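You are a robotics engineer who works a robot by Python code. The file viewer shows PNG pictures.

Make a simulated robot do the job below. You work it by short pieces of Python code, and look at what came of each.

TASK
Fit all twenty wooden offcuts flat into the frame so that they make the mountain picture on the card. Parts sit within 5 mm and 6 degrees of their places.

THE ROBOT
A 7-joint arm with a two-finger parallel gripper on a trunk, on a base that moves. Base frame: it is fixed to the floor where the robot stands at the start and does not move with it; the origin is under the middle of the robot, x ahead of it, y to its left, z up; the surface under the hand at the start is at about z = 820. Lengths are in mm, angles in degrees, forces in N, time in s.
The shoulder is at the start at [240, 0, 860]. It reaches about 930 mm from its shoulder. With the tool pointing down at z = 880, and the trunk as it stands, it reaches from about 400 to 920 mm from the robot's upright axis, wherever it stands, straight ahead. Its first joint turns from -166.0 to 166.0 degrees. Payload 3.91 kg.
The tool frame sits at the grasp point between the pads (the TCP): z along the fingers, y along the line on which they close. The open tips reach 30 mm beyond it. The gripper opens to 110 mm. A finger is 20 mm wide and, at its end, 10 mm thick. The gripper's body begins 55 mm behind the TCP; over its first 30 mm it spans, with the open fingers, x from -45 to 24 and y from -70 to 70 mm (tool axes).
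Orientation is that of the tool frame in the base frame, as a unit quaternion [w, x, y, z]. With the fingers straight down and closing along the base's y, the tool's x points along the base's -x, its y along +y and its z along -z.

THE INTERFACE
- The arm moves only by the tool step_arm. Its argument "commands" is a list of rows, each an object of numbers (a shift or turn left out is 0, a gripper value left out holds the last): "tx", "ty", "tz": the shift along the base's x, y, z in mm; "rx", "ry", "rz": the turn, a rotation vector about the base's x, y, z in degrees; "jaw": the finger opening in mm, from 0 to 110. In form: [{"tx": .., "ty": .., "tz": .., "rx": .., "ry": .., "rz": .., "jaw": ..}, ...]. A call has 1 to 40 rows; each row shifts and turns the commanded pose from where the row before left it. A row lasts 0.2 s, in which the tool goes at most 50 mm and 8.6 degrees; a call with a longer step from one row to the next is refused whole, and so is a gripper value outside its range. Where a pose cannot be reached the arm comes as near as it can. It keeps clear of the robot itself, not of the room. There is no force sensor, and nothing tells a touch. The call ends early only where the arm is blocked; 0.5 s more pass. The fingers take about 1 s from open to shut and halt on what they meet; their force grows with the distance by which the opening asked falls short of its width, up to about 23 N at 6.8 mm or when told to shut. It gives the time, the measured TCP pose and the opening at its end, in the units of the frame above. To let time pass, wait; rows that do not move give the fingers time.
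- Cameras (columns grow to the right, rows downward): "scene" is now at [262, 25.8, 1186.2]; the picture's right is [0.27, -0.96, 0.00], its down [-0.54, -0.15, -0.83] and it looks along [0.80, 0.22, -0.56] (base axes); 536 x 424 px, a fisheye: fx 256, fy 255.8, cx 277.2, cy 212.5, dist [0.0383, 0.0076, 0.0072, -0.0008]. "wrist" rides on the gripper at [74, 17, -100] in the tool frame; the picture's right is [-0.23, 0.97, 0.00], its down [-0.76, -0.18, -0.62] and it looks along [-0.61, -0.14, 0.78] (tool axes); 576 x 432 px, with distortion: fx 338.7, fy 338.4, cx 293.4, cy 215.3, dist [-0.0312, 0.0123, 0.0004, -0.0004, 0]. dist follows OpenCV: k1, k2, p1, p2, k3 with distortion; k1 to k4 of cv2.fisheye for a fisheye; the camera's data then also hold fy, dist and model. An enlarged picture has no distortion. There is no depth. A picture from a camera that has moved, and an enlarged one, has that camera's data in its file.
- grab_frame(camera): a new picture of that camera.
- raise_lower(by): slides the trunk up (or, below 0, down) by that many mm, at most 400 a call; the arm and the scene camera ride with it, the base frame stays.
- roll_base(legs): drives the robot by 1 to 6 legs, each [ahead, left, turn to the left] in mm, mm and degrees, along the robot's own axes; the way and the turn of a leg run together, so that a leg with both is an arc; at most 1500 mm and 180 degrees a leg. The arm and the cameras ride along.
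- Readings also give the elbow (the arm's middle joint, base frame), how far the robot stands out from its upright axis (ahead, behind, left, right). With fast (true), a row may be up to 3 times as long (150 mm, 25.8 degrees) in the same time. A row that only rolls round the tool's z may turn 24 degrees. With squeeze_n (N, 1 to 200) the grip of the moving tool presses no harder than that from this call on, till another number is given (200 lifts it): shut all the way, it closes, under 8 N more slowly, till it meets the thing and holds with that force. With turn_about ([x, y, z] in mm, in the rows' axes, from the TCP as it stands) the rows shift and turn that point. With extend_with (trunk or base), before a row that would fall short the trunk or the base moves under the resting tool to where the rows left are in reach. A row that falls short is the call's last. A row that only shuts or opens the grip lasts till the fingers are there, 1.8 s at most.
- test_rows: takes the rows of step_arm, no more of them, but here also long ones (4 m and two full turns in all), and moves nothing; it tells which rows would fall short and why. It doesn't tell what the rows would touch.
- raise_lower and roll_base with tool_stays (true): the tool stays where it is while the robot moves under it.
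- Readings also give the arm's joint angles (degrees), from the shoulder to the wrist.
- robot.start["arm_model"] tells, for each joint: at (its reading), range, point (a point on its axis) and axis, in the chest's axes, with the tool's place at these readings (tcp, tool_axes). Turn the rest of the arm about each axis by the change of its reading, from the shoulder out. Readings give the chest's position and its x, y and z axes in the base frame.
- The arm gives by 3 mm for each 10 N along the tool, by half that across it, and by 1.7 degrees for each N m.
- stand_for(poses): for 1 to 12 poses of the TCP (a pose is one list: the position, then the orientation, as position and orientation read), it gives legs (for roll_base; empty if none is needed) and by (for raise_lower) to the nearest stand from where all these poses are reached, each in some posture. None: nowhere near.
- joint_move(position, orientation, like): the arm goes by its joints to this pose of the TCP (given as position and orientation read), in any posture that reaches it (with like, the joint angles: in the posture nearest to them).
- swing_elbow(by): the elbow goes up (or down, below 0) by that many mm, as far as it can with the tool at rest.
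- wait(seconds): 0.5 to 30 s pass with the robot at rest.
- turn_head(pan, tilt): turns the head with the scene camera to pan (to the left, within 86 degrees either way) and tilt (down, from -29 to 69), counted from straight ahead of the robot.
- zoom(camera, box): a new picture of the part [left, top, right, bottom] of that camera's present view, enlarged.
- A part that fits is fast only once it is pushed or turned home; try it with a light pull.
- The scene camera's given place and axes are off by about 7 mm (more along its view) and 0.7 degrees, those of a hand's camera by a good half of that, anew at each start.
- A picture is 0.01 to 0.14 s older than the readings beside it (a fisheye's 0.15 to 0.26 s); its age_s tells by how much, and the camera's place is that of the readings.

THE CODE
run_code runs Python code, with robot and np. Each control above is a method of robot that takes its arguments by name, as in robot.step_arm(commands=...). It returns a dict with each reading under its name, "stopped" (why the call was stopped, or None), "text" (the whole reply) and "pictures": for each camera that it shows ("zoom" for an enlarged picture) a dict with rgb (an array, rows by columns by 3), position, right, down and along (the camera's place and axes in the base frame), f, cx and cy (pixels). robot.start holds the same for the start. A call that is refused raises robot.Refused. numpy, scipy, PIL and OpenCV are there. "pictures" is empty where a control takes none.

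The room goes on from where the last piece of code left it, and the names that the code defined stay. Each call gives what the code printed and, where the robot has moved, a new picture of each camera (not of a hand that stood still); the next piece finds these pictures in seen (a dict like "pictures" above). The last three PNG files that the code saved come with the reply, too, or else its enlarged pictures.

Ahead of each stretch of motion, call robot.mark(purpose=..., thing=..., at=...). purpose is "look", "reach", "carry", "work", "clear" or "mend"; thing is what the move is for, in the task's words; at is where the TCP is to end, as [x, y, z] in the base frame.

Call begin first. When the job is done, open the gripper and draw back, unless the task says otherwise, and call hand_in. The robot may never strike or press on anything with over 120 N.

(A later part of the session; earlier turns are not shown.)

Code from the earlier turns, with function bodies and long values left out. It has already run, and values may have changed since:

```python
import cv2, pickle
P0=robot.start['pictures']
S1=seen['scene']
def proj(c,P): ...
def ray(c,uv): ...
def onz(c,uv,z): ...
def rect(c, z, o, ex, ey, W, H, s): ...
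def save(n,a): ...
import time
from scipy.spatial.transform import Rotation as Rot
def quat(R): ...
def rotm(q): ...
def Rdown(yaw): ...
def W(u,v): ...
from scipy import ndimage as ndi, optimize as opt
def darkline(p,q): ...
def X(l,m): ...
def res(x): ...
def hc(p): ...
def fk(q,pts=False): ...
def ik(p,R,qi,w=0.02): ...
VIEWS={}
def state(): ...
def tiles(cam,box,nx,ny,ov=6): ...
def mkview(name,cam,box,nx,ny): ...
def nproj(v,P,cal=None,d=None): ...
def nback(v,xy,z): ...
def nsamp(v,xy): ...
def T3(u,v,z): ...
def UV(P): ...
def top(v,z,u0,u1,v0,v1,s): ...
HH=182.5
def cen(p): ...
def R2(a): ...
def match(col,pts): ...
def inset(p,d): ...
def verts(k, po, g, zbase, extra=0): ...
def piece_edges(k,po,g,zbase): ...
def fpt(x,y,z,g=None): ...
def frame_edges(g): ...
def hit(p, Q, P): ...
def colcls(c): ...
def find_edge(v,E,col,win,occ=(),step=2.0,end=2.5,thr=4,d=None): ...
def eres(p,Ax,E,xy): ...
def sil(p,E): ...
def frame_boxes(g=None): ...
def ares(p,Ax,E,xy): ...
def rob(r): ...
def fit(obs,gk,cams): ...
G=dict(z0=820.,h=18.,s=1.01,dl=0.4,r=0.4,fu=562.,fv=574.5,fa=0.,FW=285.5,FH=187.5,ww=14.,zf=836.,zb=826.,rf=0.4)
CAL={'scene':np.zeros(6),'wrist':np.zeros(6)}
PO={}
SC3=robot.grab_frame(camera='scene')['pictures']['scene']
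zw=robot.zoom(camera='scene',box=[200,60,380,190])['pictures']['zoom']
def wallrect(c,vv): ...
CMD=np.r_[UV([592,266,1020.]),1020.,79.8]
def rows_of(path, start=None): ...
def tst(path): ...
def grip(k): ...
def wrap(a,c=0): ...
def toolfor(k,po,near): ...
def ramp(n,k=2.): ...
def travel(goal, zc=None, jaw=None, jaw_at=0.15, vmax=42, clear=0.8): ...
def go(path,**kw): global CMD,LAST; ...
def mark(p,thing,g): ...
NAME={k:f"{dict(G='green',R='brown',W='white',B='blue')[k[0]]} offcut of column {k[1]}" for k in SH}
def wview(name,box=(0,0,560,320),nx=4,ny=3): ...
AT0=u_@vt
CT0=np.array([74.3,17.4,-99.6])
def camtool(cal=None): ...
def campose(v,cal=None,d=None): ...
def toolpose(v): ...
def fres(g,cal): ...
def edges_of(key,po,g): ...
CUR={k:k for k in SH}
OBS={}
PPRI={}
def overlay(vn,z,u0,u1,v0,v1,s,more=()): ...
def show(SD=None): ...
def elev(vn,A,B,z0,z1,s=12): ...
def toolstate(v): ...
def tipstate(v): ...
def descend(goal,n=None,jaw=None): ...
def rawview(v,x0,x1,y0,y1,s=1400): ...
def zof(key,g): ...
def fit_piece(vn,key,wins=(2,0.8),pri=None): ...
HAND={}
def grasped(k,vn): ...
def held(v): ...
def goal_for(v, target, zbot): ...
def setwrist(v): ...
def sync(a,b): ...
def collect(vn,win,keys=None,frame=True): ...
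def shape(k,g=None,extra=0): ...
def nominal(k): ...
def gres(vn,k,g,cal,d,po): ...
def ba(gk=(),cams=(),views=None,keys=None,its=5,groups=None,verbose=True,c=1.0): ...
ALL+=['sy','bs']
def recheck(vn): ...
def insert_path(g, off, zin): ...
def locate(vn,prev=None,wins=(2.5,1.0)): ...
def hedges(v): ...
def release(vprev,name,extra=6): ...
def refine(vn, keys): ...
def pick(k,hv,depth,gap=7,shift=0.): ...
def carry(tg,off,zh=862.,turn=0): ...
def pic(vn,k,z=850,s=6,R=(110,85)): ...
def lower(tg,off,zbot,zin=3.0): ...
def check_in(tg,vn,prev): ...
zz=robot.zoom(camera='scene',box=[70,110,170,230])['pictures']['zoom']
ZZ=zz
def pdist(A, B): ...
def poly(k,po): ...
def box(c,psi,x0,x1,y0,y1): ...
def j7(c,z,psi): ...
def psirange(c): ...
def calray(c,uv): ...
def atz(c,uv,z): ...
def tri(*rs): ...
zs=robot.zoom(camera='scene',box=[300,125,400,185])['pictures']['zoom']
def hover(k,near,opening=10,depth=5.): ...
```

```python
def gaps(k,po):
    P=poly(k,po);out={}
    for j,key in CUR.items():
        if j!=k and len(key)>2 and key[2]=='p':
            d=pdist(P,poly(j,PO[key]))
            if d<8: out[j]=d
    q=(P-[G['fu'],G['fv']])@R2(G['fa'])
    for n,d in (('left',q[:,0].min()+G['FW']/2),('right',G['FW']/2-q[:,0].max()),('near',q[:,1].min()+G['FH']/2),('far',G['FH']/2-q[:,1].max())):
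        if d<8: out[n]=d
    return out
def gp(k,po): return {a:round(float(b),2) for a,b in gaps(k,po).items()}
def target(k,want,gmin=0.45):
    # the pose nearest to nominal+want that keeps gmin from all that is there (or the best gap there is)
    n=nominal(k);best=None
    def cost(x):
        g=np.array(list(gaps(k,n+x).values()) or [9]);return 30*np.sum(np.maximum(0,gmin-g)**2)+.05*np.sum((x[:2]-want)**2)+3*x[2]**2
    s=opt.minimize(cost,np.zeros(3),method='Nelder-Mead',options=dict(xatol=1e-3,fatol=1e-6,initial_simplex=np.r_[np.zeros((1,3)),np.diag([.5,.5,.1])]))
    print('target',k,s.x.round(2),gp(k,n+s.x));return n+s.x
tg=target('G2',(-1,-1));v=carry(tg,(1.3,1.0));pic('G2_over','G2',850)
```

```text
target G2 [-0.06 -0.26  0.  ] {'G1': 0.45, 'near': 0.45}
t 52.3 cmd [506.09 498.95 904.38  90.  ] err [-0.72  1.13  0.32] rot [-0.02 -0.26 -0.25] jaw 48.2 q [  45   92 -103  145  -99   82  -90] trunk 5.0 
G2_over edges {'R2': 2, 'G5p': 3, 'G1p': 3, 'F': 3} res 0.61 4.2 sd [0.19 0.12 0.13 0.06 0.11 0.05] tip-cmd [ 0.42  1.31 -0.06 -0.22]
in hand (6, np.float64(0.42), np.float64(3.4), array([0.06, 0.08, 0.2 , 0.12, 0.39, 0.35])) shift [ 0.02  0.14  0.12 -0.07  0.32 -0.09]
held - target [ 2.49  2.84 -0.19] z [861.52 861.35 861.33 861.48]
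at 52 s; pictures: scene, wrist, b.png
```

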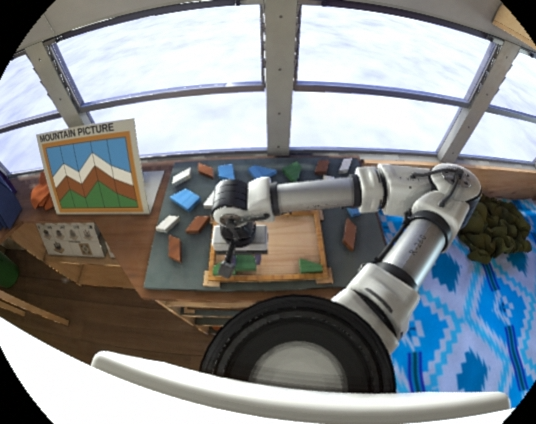

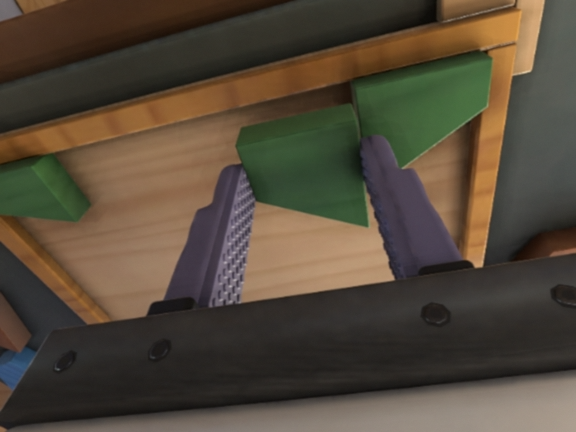

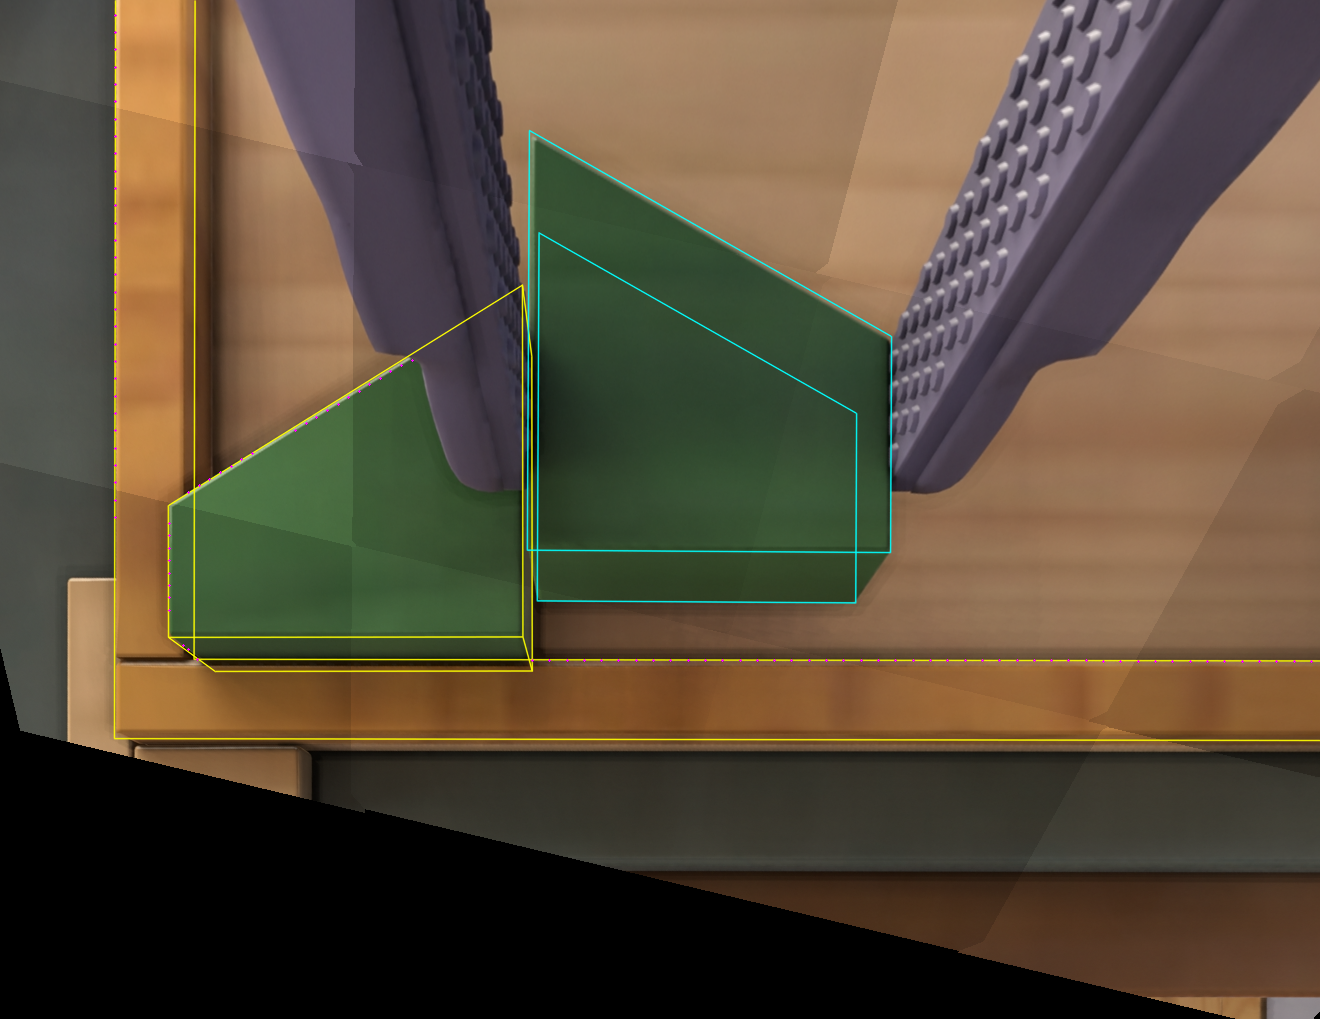

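```python
def rescan(vn):
    for a,k in OBS:
        if a==vn: print('  ',k,[o[0] for o in OBS[a,k]],gres(a,k,G,CAL,VIEWS[a]['d'],PO.get(k)).reshape(-1,3).mean(1).round(1))
def globalfit(its=5):
    pr={n:v.pop('pri') for n,v in VIEWS.items() if 'pri' in v}
    if HAND: HAND['pose']=np.r_[PO[HAND['key']],0,0,0]
    SD=ba(ALL+['zb'],['scene','wrist'],its=its);show()
    if HAND: HAND['pose']=np.r_[PO[HAND['key']],0,0,0]
    print({k:(PO[key]-nominal(k)).round(2).tolist() for k,key in CUR.items() if len(key)>2})
t=time.time();PPRI.clear();globalfit();print(time.time()-t);rescan('G2_over');print(tipstate(v)-v['cmd'])
print('wall gaps',(G['FW']-280*G['s'])/2+G['dl'],(G['FH']-HH*G['s']*G['sy'])/2+G['dl'])
```

```text
ba n 556 med 0.35 p90 1.42 step 0.028
{'z0': 832.076, 'h': 17.438, 's': 0.99, 'dl': 0.546, 'r': 0.436, 'fu': 559.003, 'fv': 567.075, 'fa': -0.077, 'FW': 277.012, 'FH': 181.683, 'ww': 13.305, 'zf': 844.894, 'zb': 837.422, 'rf': 0.458, 'e': 1.031, 'tz': 29.876, 'hw': 9.736, 'sy': 1.004, 'bs': 0.017}
cal {'scene': array([-4.7 ,  2.62, 11.28,  0.03,  0.5 , -0.23]), 'wrist': array([-4.35, -0.94,  0.9 ,  0.18, -0.19, -0.07])} [ 75.46  13.2  -98.31]
{'G5': [-0.56, -0.31, 0.22], 'G1': [0.14, -0.5, -0.08]}
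10.323568344116211
   R2 [1, 10] [-0.4  0.9]
   G5p [6, 10, 11] [ 0.3  0.8 -2.3]
   G1p [2, 6, 9] [-0.3 -0.5 -0. ]
   F [0, 5, 7] [0.3 0.7 0.5]
[-0.06369901  1.25094789 -0.03387672 -0.24715098]
wall gaps 0.4751244083019268 0.7086082673623262
at 52 s; pictures: none, as the robot has not moved
```

```python
def depth_now():
    HAND['depth']=G['z0']+G['h']+30-tipstate(VIEWS[HAND['vn']])[2];return HAND['depth']
tg=target('G2',(-1,-1));print(depth_now())
v=lower(tg,(1.2,0.8),G['zb']+HAND['depth']+0.9,zin=2.5);print(gp('G2',held(v)[1]));pic('G2_in','G2',855)
```

```text
target G2 [-0.45 -0.26 -0.  ] {'G1': 0.45, 'near': 0.45}
4.446091797055487
t 54.3 cmd [503.48 495.8  885.8   90.21] err [-0.6   2.38 -0.3 ] rot [-0.06 -0.1   0.05] jaw 48.2 q [  44   90 -106  144 -103   80  -90] trunk 1.0 
G2_in edges {'G5p': 3, 'G1p': 3, 'F': 3} res 0.52 1.9 sd [0.13 0.15 0.13 0.09 0.07 0.04] tip-cmd [-0.08  1.88 -0.11  0.11]
in hand (6, np.float64(0.35), np.float64(1.5), array([0.05, 0.08, 0.14, 0.12, 0.39, 0.33])) shift [-0.01  0.19  0.09 -0.07  0.39 -0.01]
held - target [-0.04  0.61  0.36] above floor [5.48 5.21 5.1  5.27] tips over tops 0.82
{'G1': 0.2, 'near': 0.92}
at 54 s; pictures: scene, wrist, b.png
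```

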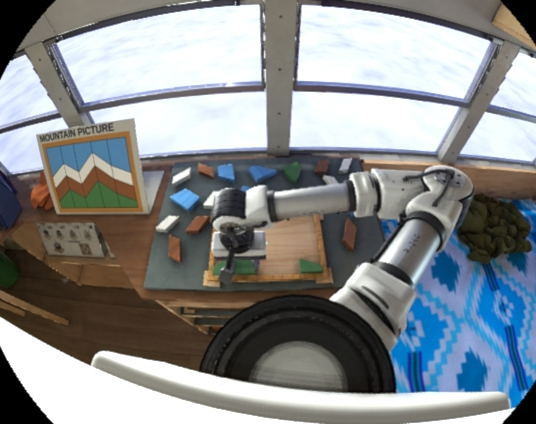

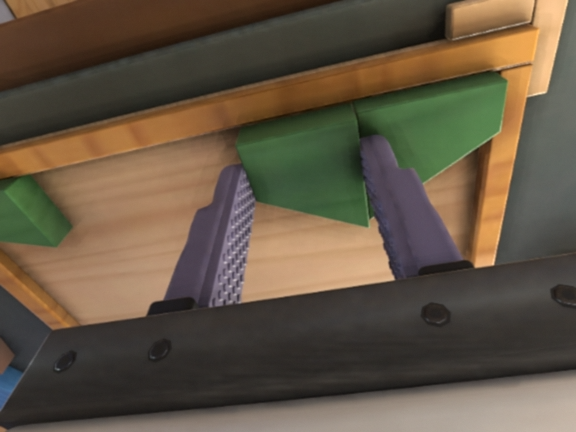

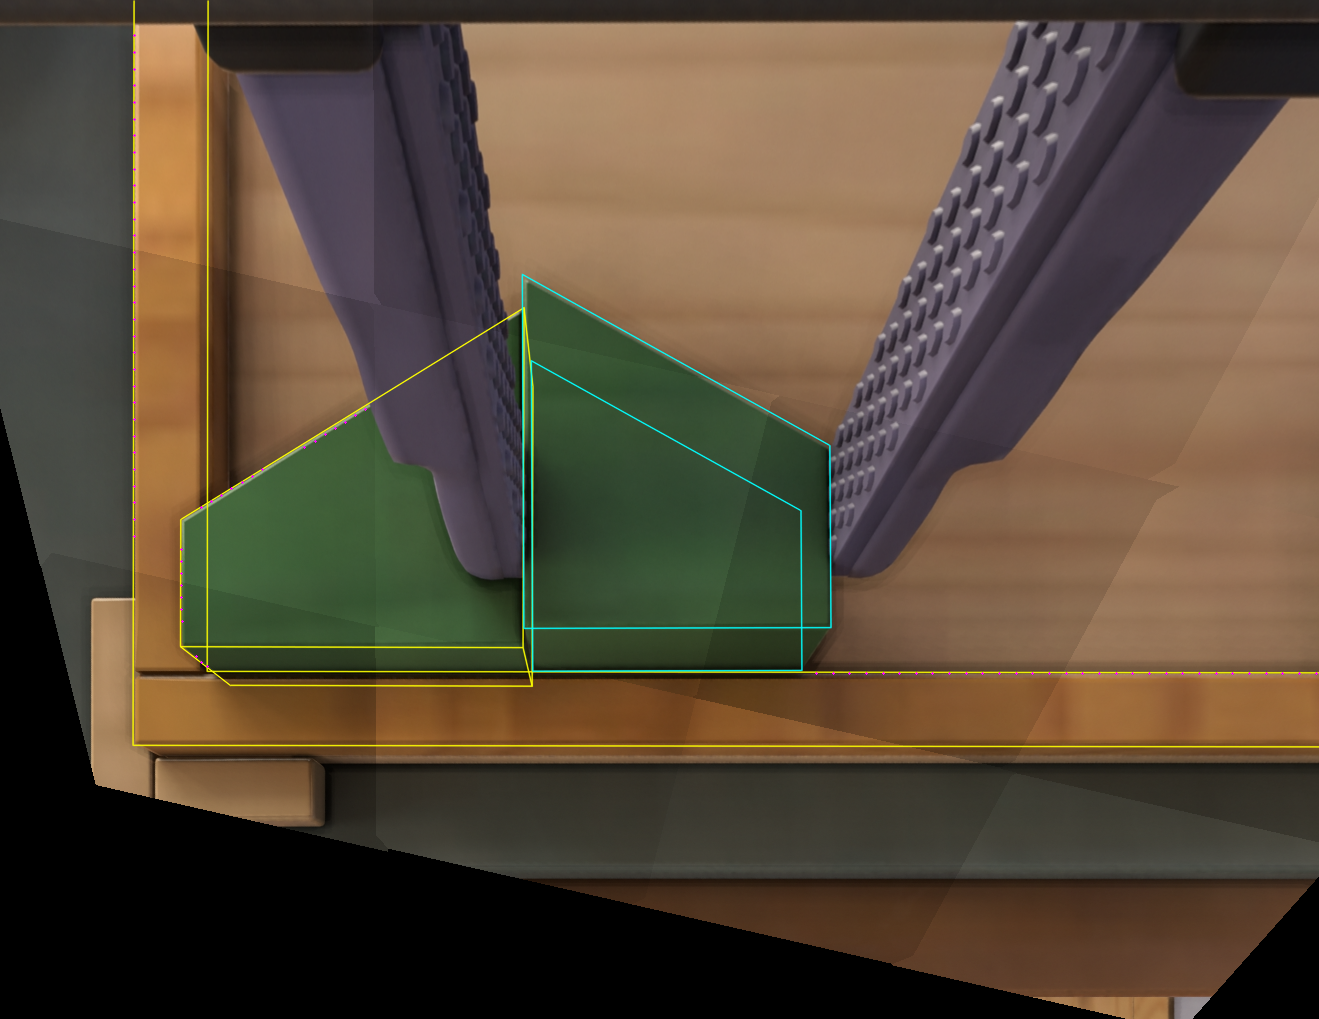

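```python
v=release('G2_in','G2_rel');collect('G2_rel',1);rescan('G2_rel');print(gp('G2',PO['G2p']));pic('G2_rel','G2',855)
```

```text
t 55.0 cmd [503.48 495.8  885.8   90.21] err [-0.6   2.38 -0.2 ] rot [-0.06 -0.1   0.05] jaw 55.6 q [  44   90 -106  144 -103   80  -90] trunk 1.0 
placed G2 (3, np.float64(0.4), np.float64(0.6), array([0.06, 0.1 , 0.22])) moved [ 0.11 -0.8  -0.28] from nominal [-0.38 -0.46  0.08]
   G5p [6, 10, 11] [-0.2  1.6 -1.9]
   G1p [2, 6, 9] [-1.  -0.4 -1.4]
   G2p [3, 5, 6] [-1.2 -0.5 -0.3]
   F [0, 5, 7] [-0.7 -0.5  0.5]
{'G1': 0.47, 'near': 0.22}
at 55 s; pictures: scene, wrist, b.png
```

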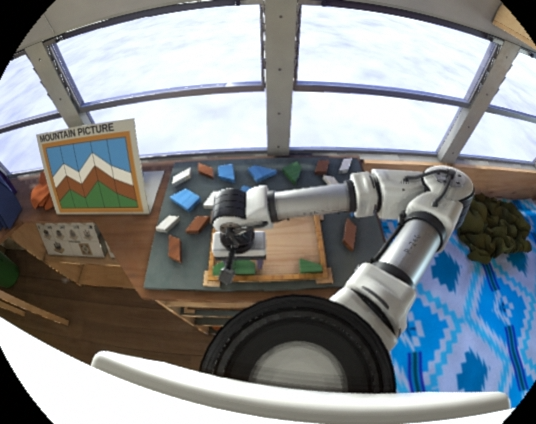

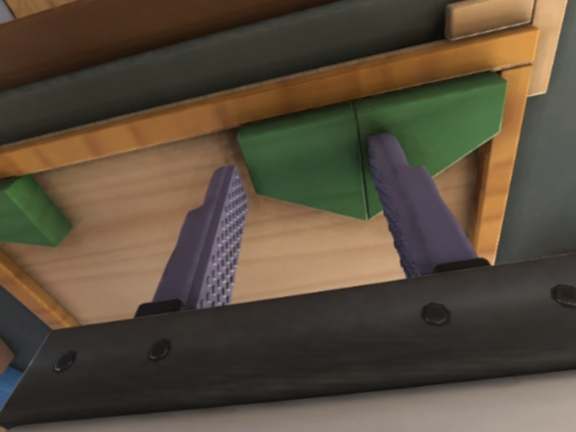

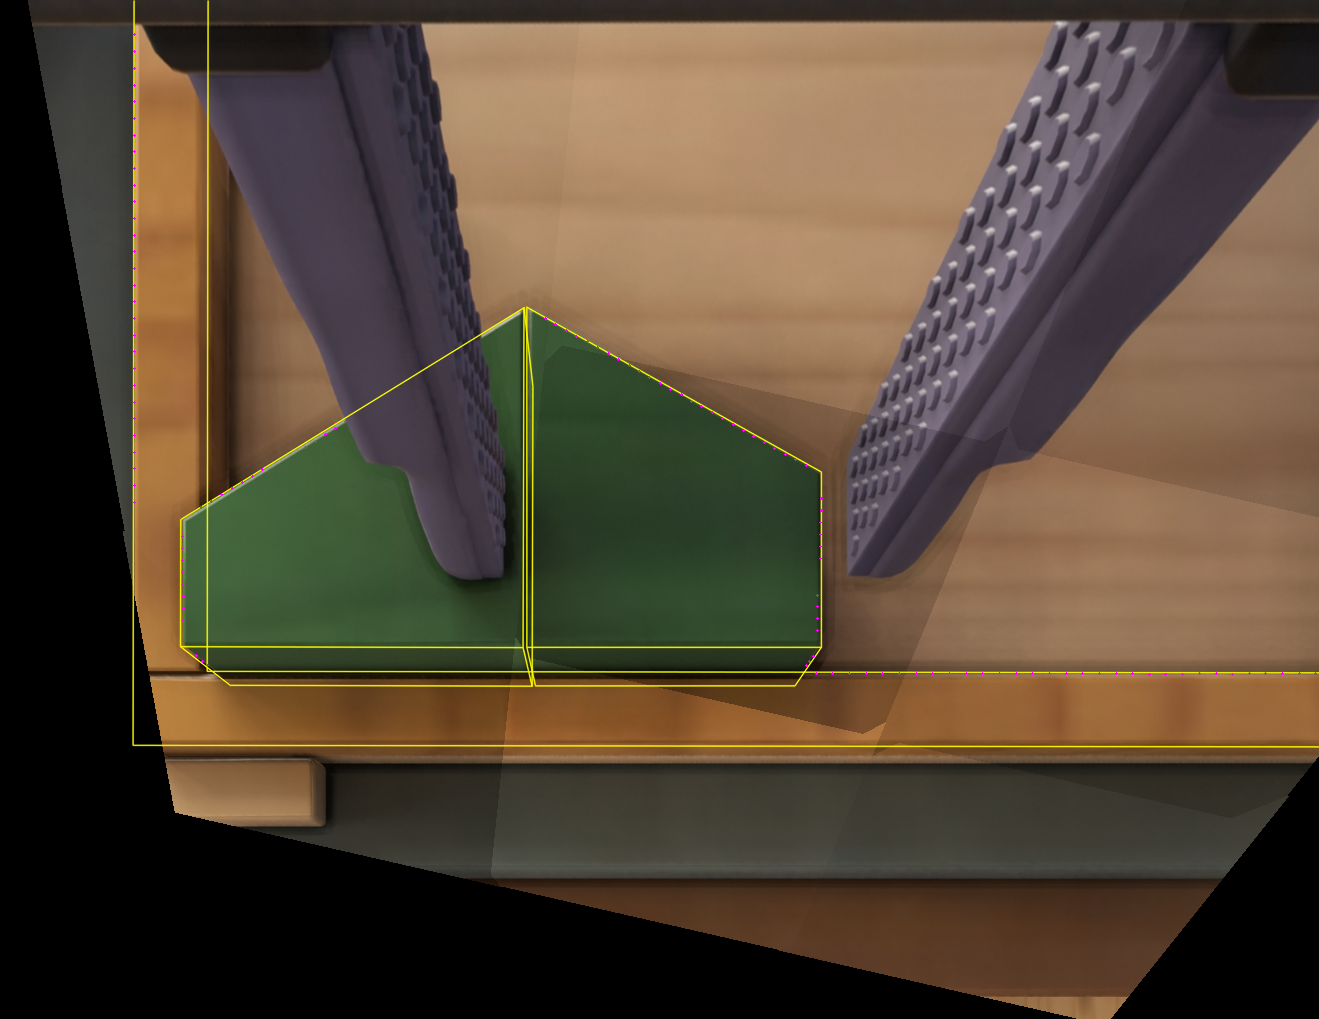

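```python
v=hover('G4',0)
u=pick('G4','G4_hov',4.3,gap=4.6)
def picg(k,s=7):
    c=PO[k];save('a.png',overlay(k+'_grip',849,c[0]-75,c[0]+75,c[1]-60,c[1]+60,s))
picg('G4')
```

```text
t 58.6 cmd [6.5490e+02 7.0997e+02 9.0351e+02 2.7000e-01] err [-1.45  2.63  1.99] rot [-0.28  0.16 -0.07] jaw 61.6 q [ 51  88 -98 106 -93  83 -46] trunk 1.0 
G4_hov edges {'G3': 3, 'G4': 6, 'R3': 1, 'R5': 4, 'W3': 2, 'G5p': 2, 'F': 2} res 0.38 1.3 sd [0.08 0.07 0.12 0.05 0.06 0.02] tip-cmd [-0.43  1.55  0.05  0.07]
t 61.0 cmd [6.5452e+02 7.0842e+02 8.7517e+02 1.5000e-01] err [-1.2   1.79  0.93] rot [0.16 0.28 0.19] jaw 50.4 q [  51   87 -100  106  -96   81  -45] trunk 5.0 
grip G4 width 51.1 edges {'G3': 3, 'R5': 1, 'W3': 1, 'G4g': 6, 'F': 2} res 0.34 2.0 moved [-0.11  0.71 -0.02] depth 4.61 tip-cmd [-0.45  2.18 -0.27  0.13]
at 61 s; pictures: scene, wrist, a.png
```

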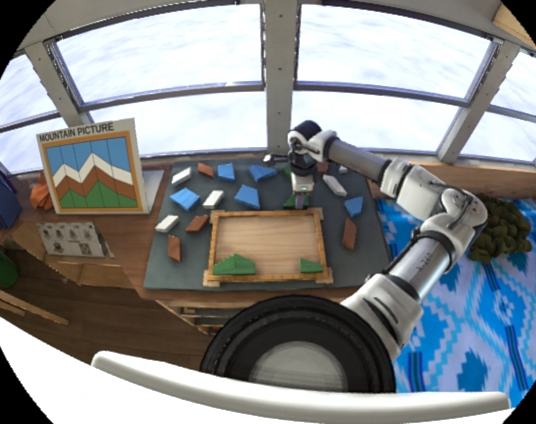

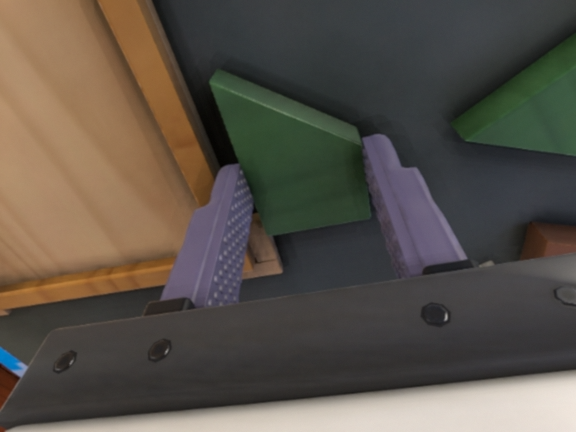

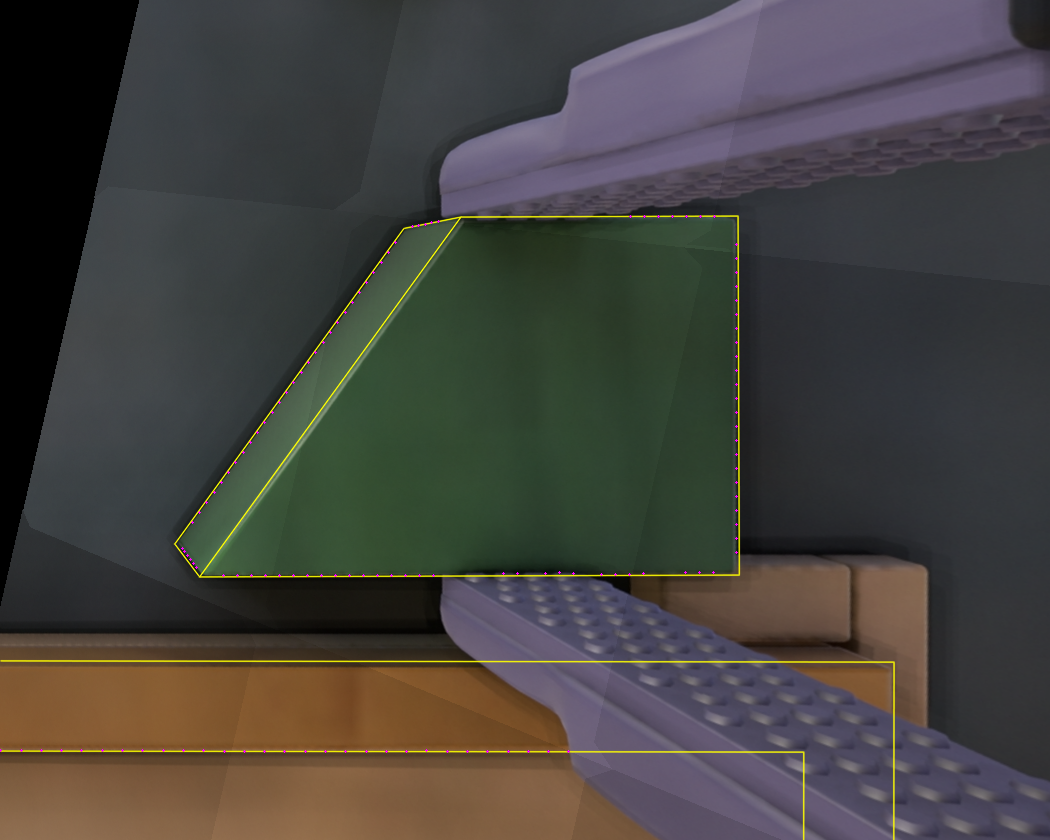

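```python
OFF=np.zeros(4)
def setoff(v):
    global OFF;OFF=toolstate(v)[0]-v['cmd']
def setwrist(v):
    t=v['tiles'][0];Rb=np.array([t['right'],t['down'],t['along']]).T@AT0;Ra=rotm(v['read']['orientation']);c=v['cmd'];Rc=Rdown(c[3]-30)
    R=Rot.from_matrix(np.array([Ra,Rb,Rc])).mean([2,2,1]).as_matrix();pa=np.array(v['read']['position'],float);pb=t['position']-R@CT0;pc=T3(*(c+OFF)[:3])
    p=.35*pa+.25*pb+.4*pc;v['pa']=p;v['position']=p+R@CT0;v['A']=AT0@R.T;v.setdefault('d',np.zeros(6))
_locate=locate
def locate(vn,prev=None,wins=(2.5,1.0)):
    _locate(vn,prev,wins);setoff(VIEWS[vn])
def hover(k,near,opening=10,depth=5.,zc=None):
    c,psi,w=toolfor(k,PO[CUR[k]],near);g=np.r_[c-OFF[:2],G['z0']+G['h']+30+24,psi];mark('reach',NAME[k],[*c,G['z0']+G['h']+30-depth])
    go(travel(g,zc=max(g[2],CMD[2]),jaw=w+opening));vn=k+'_hov';v=wview(vn);locate(vn,wins=(3,1));return v
setoff(u)
tg=target('G4',(1,-1));v=carry(tg,(-1.3,1.0));rescan('G4_over');pic('G4_over','G4',855)
```

```text
target G4 [-0.01 -0.26  0.  ] {'G5': 0.45, 'near': 0.45}
t 64.7 cmd [613.98 505.48 905.1  -90.12] err [-2.72  3.19 -1.  ] rot [-0.06 -0.1   0.03] jaw 50.4 q [  69   86 -100  145 -100   87   67] trunk 5.0 
G4_over edges {'G5p': 4, 'G1p': 4, 'G2p': 6, 'F': 2} res 0.38 1.9 sd [0.14 0.18 0.1  0.11 0.08 0.05] tip-cmd [-1.18  1.55 -0.66  0.08]
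in hand (6, np.float64(0.52), np.float64(3.3), array([0.07, 0.05, 0.13, 0.12, 0.3 , 0.31])) shift [ 0.24  0.04 -0.25 -0.12 -0.16  0.5 ]
held - target [-2.2   0.39 -0.05] z [861.77 861.64 861.52 861.54]
   G5p [0, 3, 7, 8] [-0.7  0.2 -0.1 -0.5]
   G1p [0, 6, 8, 9] [ 0.1 -0.2 -0.9 -0.8]
   G2p [0, 4, 5, 7, 9, 11] [-0.4 -0.5 -1.1  3.   0.3  0.7]
   F [4, 5] [ 0.7 -0. ]
at 65 s; pictures: scene, wrist, b.png
```

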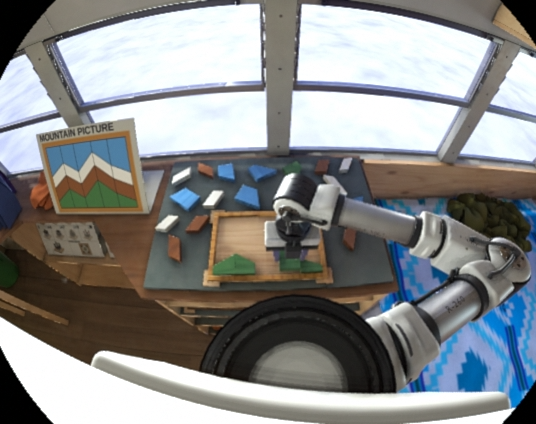

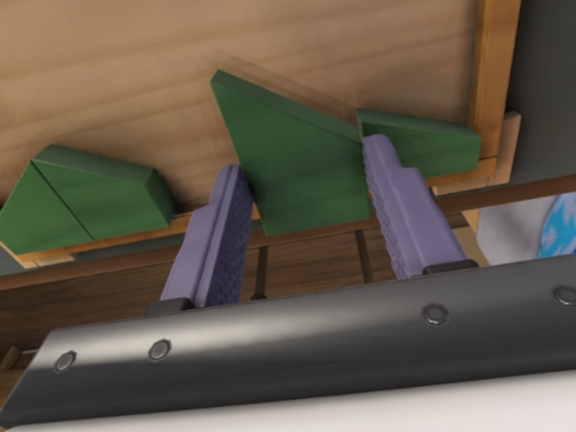

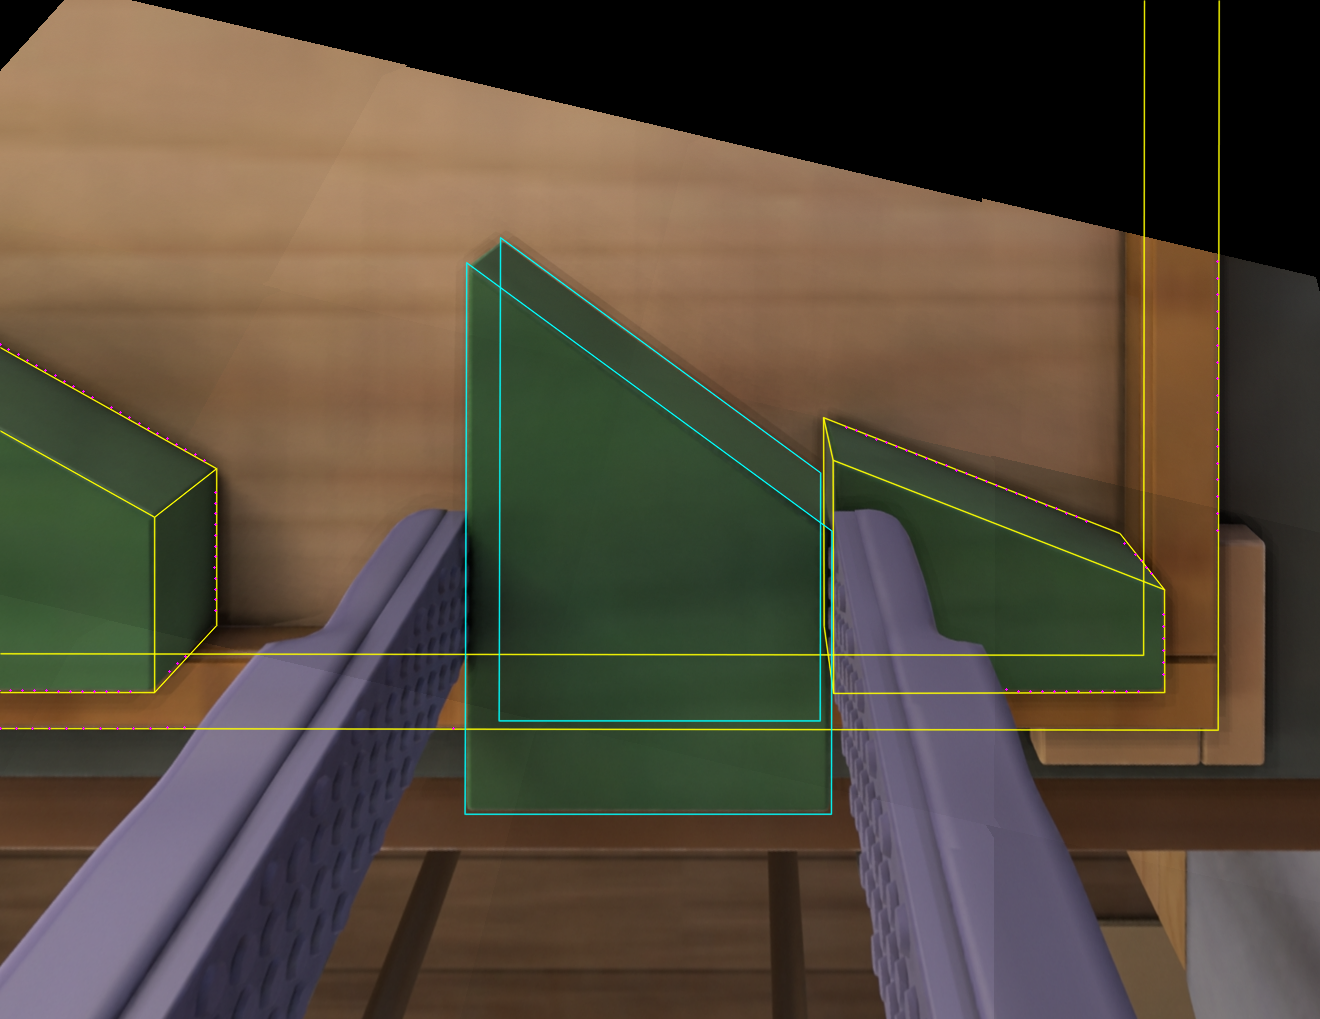

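```python
def put(tg,off,free=False,clr=0.9,auto=True):
    k=HAND['k'];depth_now();v=lower(tg,off,G['zb']+(.3 if free else HAND['depth']+clr),zin=3 if free else 2.5);Q,po=held(v);g=gp(k,po);print(g)
    tips=tipstate(v)[2]-30-G['zb']-G['h']
    ok=min(g.values())>-0.15 and abs(po-tg).max()<1.0 and (free or 0.25<tips<2)
    if not(ok and auto): print('NOT RELEASED');pic(k+'_in',k,855);return False
    letgo(k,k+'_in');return True
def letgo(k,vn):
    release(vn,k+'_rel');collect(k+'_rel',1);rescan(k+'_rel');print(gp(k,PO[k+'p']));pic(k+'_rel',k,855)
put(tg,(-1.2,0.8))
```

```text
t 66.4 cmd [616.18 505.1  886.41 -90.08] err [-1.03  2.83  0.49] rot [-0.16 -0.04  0.08] jaw 50.4 q [  69   86 -104  144 -104   86   66] trunk 5.0 
G4_in edges {'G5p': 4, 'G1p': 2, 'G2p': 6, 'F': 2} res 0.42 2.2 sd [0.13 0.17 0.11 0.1  0.09 0.06] tip-cmd [-0.47  2.23 -0.23  0.17]
in hand (6, np.float64(0.32), np.float64(2.6), array([0.07, 0.04, 0.12, 0.12, 0.32, 0.34])) shift [ 0.28  0.08 -0.15 -0.15 -0.23  0.49]
held - target [0.71 0.69 0.09] above floor [6.02 5.92 5.87 5.92] tips over tops 1.32
{'G5': -0.25, 'near': 1.1}
NOT RELEASED
at 66 s; pictures: scene, wrist, b.png
```

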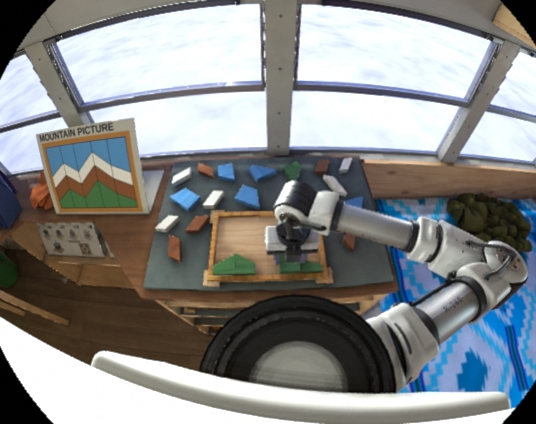

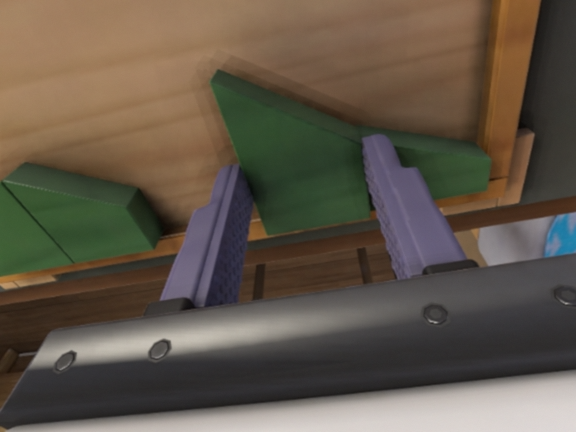

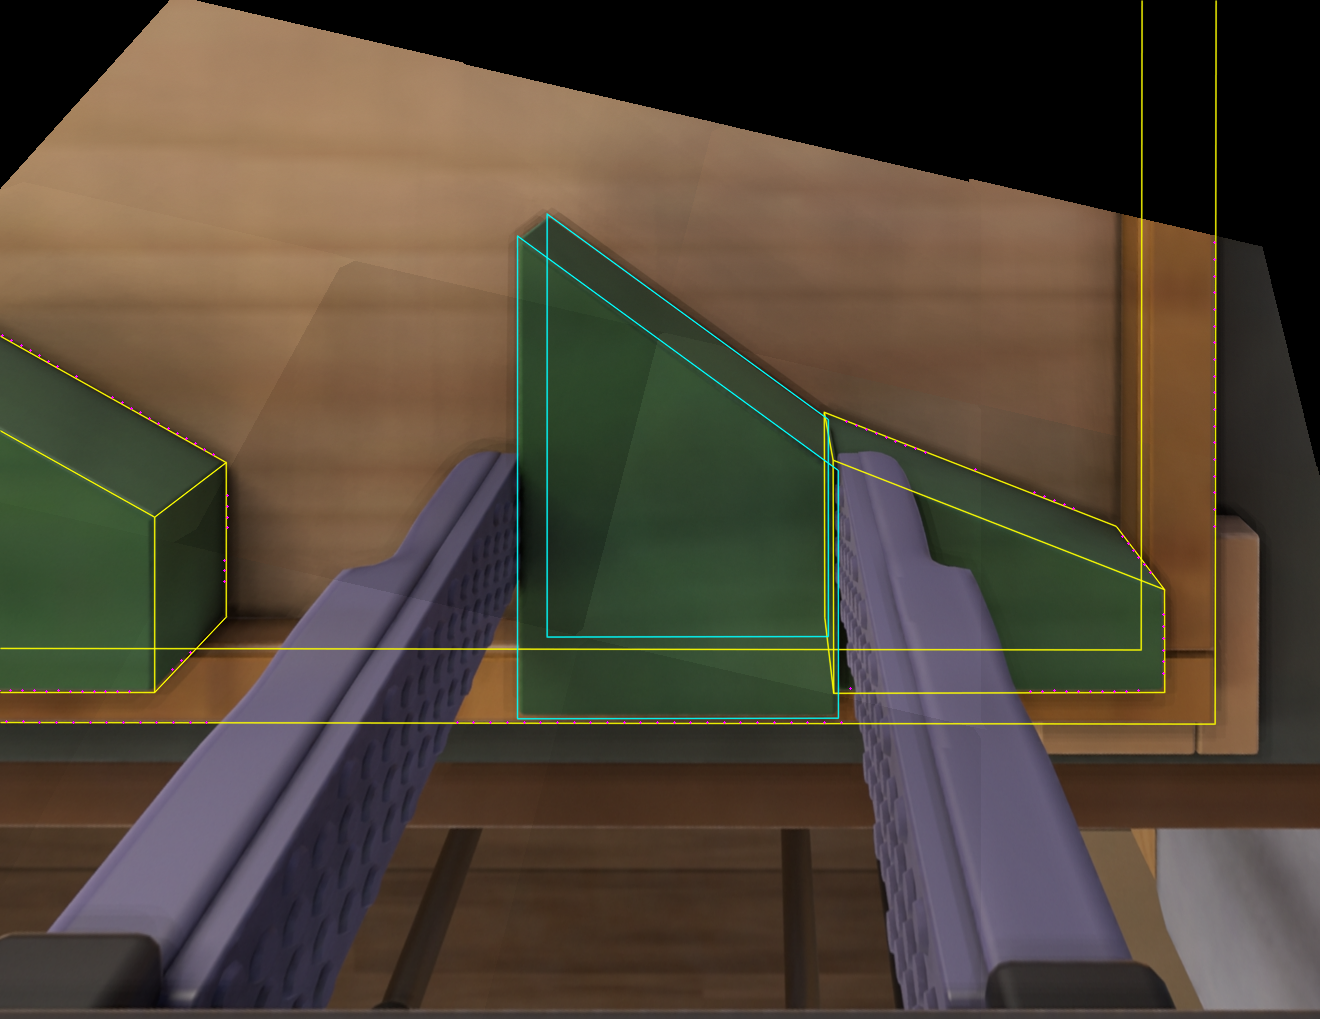

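```python
letgo('G4','G4_in')
c,psi,w=toolfor('G3',PO['G3'],-239);print(c,psi,CMD)
for p in (psi,psi+360):
    path=travel(np.r_[c-OFF[:2],903.5,p],zc=903.5);print(len(path),p,tst(path))
```

```text
t 67.3 cmd [616.18 505.1  886.41 -90.08] err [-1.03  2.83  0.49] rot [-0.16 -0.04 -0.08] jaw 57.6 q [  69   86 -104  144 -104   86   66] trunk 5.0 
placed G4 (5, np.float64(0.8), np.float64(2.6), array([0.06, 0.07, 0.11])) moved [-0.92  0.59 -0.34] from nominal [-0.22  1.01 -0.25]
   G5p [0, 3, 7, 8] [-0.9  0.5  0.5  0.8]
   G1p [0] [3.]
   G2p [0, 4, 5, 7, 9] [ 2.3 -0.7 -0.  -0.1  0.7]
   G4p [0, 7, 8, 9, 11] [-1.3 -0.7  0.8 -0.  -0.1]
   F [4, 5] [ 2.3 -0.3]
{'G5': 0.63, 'near': 1.6}
[648.45210472 839.49035371] -238.8835369914937 [616.17730575 505.09927957 886.41227167 -90.07518349]
23 -238.8835369914937 every row is in reach
31 121.11646300850629 would fall short: row 30, 31 (row 30: joint 7 at its end (1 is at the shoulder); short by 6.0 mm and 4.0 degrees; another posture of the arm reaches the last pose; with extend_with the robot looks for a place from which the rows are in reach)
at 67 s; pictures: scene, wrist, b.png
```

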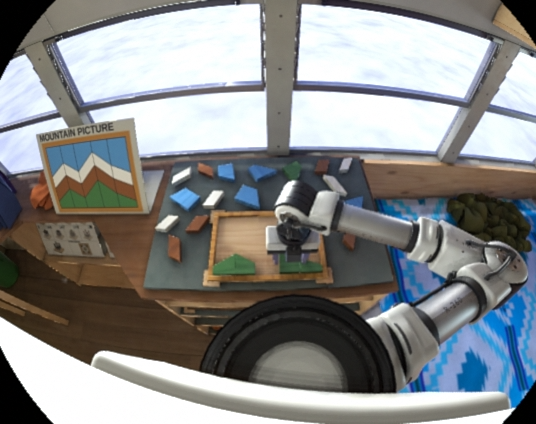

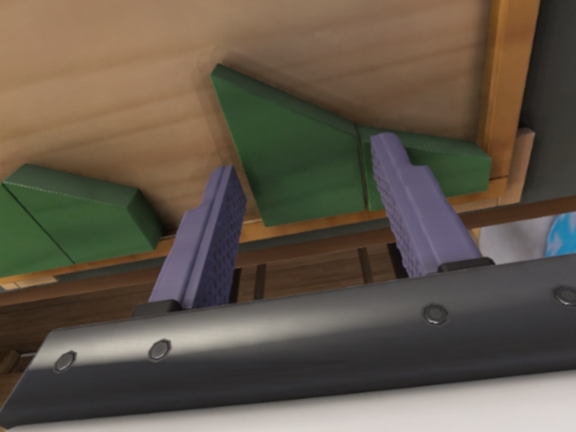

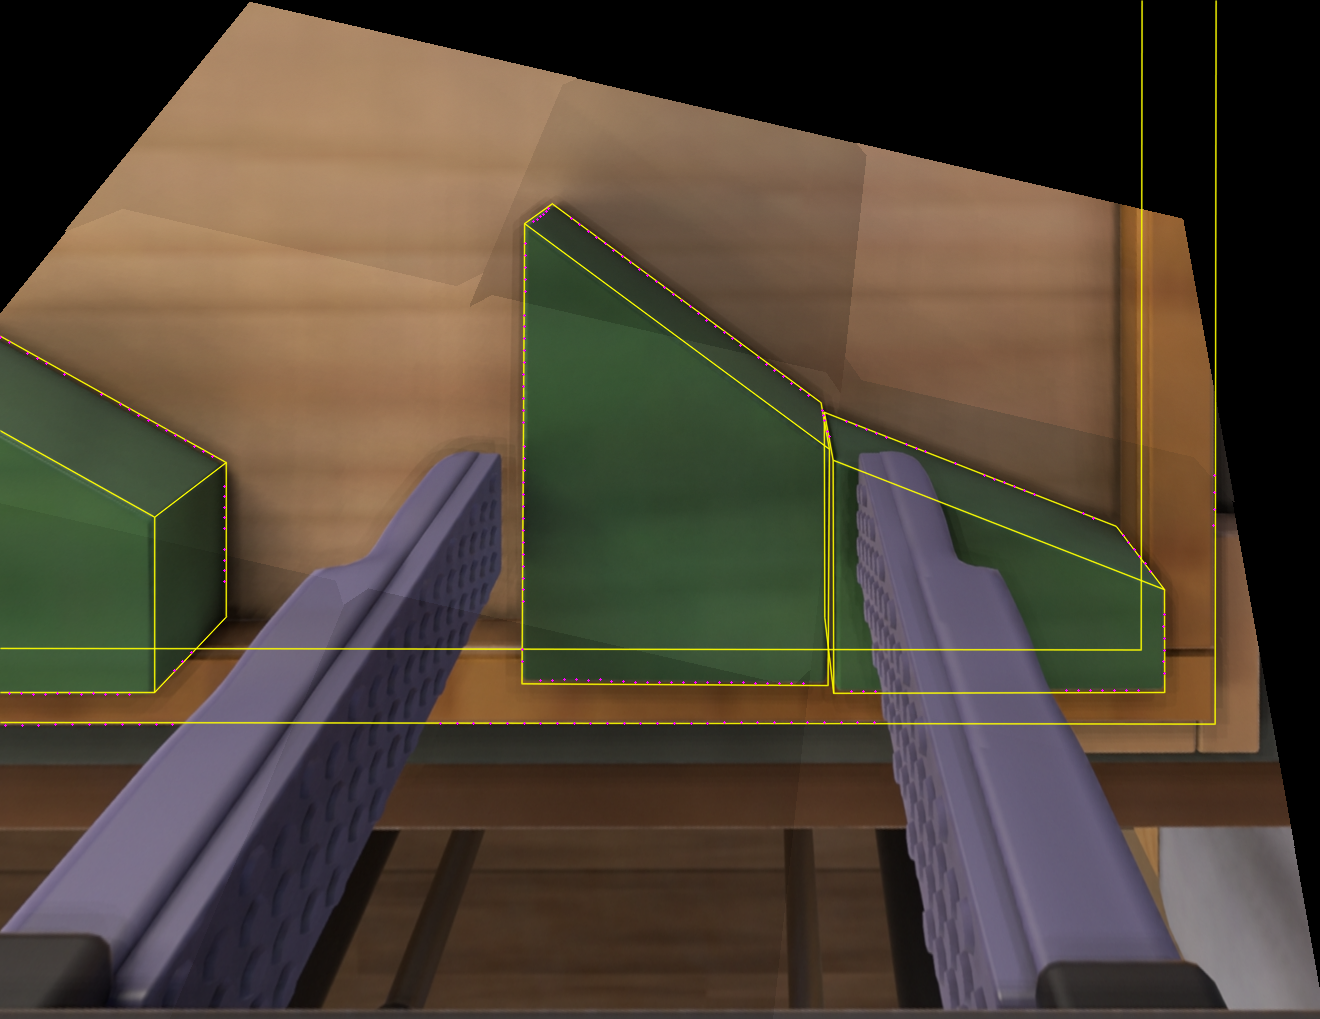

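```python
v=hover('G3',-239)
u=pick('G3','G3_hov',4.2);picg('G3')
```

```text
t 72.4 cmd [ 648.96  837.28  903.51 -238.88] err [-0.42  3.42  1.69] rot [ 0.    0.   -0.14] jaw 69.6 q [  28   63  -59   75 -126  108  172] trunk 5.0 
G3_hov edges {'G3': 4, 'R5': 6, 'B3': 4} res 0.38 1.1 sd [0.1  0.14 0.09 0.12 0.07 0.03] tip-cmd [-0.86  2.94  1.38  0.  ]
t 74.8 cmd [ 649.34  836.48  873.95 -239.01] err [-1.66  2.92  0.35] rot [ 0.    0.   -0.02] jaw 58.6 q [  28   61  -61   74 -127  106  172] trunk 5.0 
grip G3 width 59.1 edges {'R5': 3, 'W3': 1, 'B3': 2, 'G3g': 6} res 0.79 7.7 moved [-0.17 -0.43  0.11] depth 5.07 tip-cmd [-1.06  2.88  0.5   0.03]
at 75 s; pictures: scene, wrist, a.png
```

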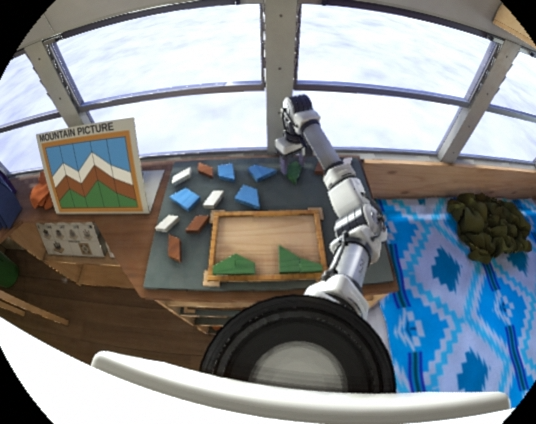

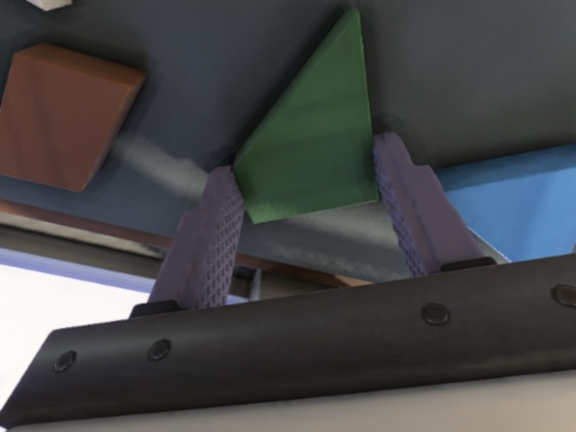

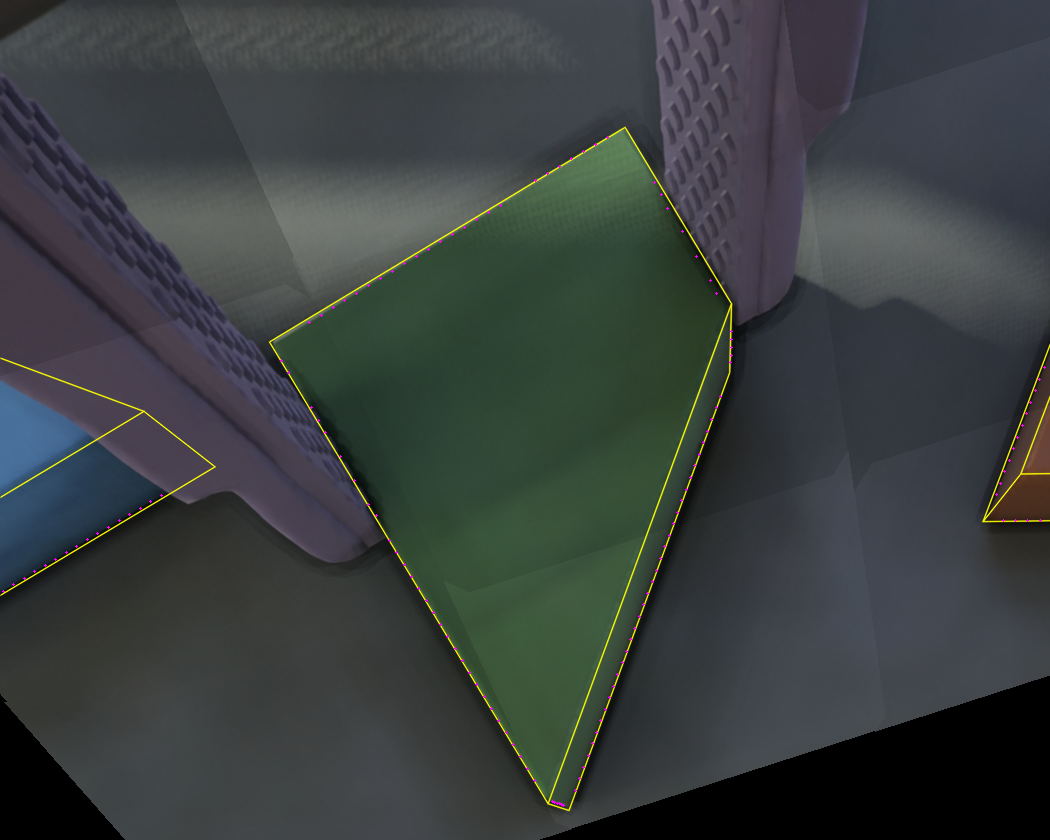

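```python
print(LAST['elbow'],UV(LAST['elbow']));setoff(u)
tg=target('G3',(0,-1),gmin=1.2);tg[1]=nominal('G3')[1]-.2;print(gp('G3',tg))
for dv in (0.5,2,4,6):
    g=goal_for(u,tg+[0,dv,0],860);path=travel(g,zc=g[2]+8);g2=goal_for(u,tg,G['zb']+6)
    print(dv,g.round(1),len(path),tst(path+[list(g2)]))
```

```text
[909.3, 58.7, 1003.5] [758.12689966 505.4856912 ]
target G3 [-0.35  0.49 -0.  ] {'G2': 1.09, 'G4': 1.09, 'near': 1.2}
{'G2': 1.09, 'G4': 1.09, 'near': 0.51}
0.5 [559.4 494.5 901.9 -90.2] 23 every row is in reach
2 [559.4 496.  901.9 -90.2] 23 every row is in reach
4 [559.4 498.  901.9 -90.2] 23 every row is in reach
6 [559.4 500.  901.9 -90.2] 23 every row is in reach
at 75 s; pictures: scene, wrist
```

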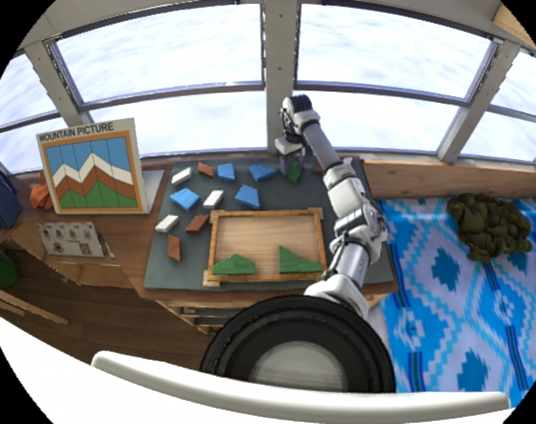

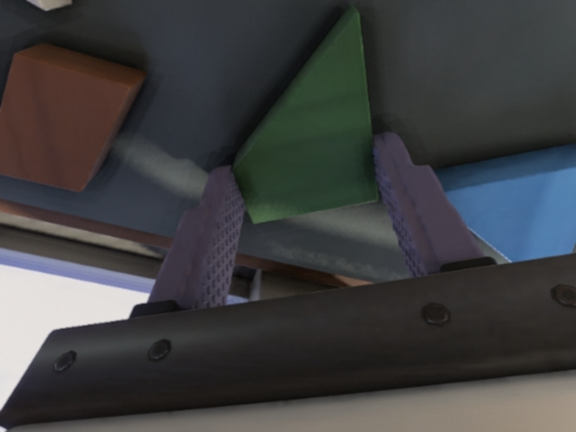

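```python
v=carry(tg,(0,3),zh=860.);print(LAST['elbow']);rescan('G3_over')
refine('G3_over',['G2p','G4p']);print(gp('G3',held(v)[1]),held(v)[1]-tg);pic('G3_over','G3',855)
```

```text
t 79.9 cmd [559.38 496.95 901.87 -90.19] err [-2.27  3.91  0.63] rot [-0.2   0.11 -0.16] jaw 58.6 q [  59   80  -99  146 -103   94   78] trunk 5.0 
G3_over edges {'G5p': 2, 'G1p': 4, 'G2p': 3, 'G4p': 4, 'F': 2} res 0.64 2.8 sd [0.14 0.14 0.09 0.11 0.09 0.05] tip-cmd [-1.73  2.3  -0.13 -0.21]
in hand (6, np.float64(1.02), np.float64(3.7), array([0.05, 0.08, 0.09, 0.13, 0.37, 0.36])) shift [ 0.    0.34 -0.11  0.04  0.26 -0.49]
held - target [-0.74  2.52 -0.24] z [859.46 859.28 859.3  859.47]
[973.9, -114.2, 1094.8]
   G5p [0, 7] [ 0.4 -0.8]
   G1p [0, 6, 8, 9] [ 0.2 -0.3  0.1 -2.3]
   G2p [7, 9, 11] [2.3 0.2 2.8]
   G4p [0, 3, 7, 8] [-1.2 -0.6  1.3 -0.1]
   F [4, 7] [0.8 0.3]
{'G2': 0.4, 'G4': 1.87, 'near': 2.95} [-0.74793075  2.54488538 -0.22278847]
at 80 s; pictures: scene, wrist, b.png
```

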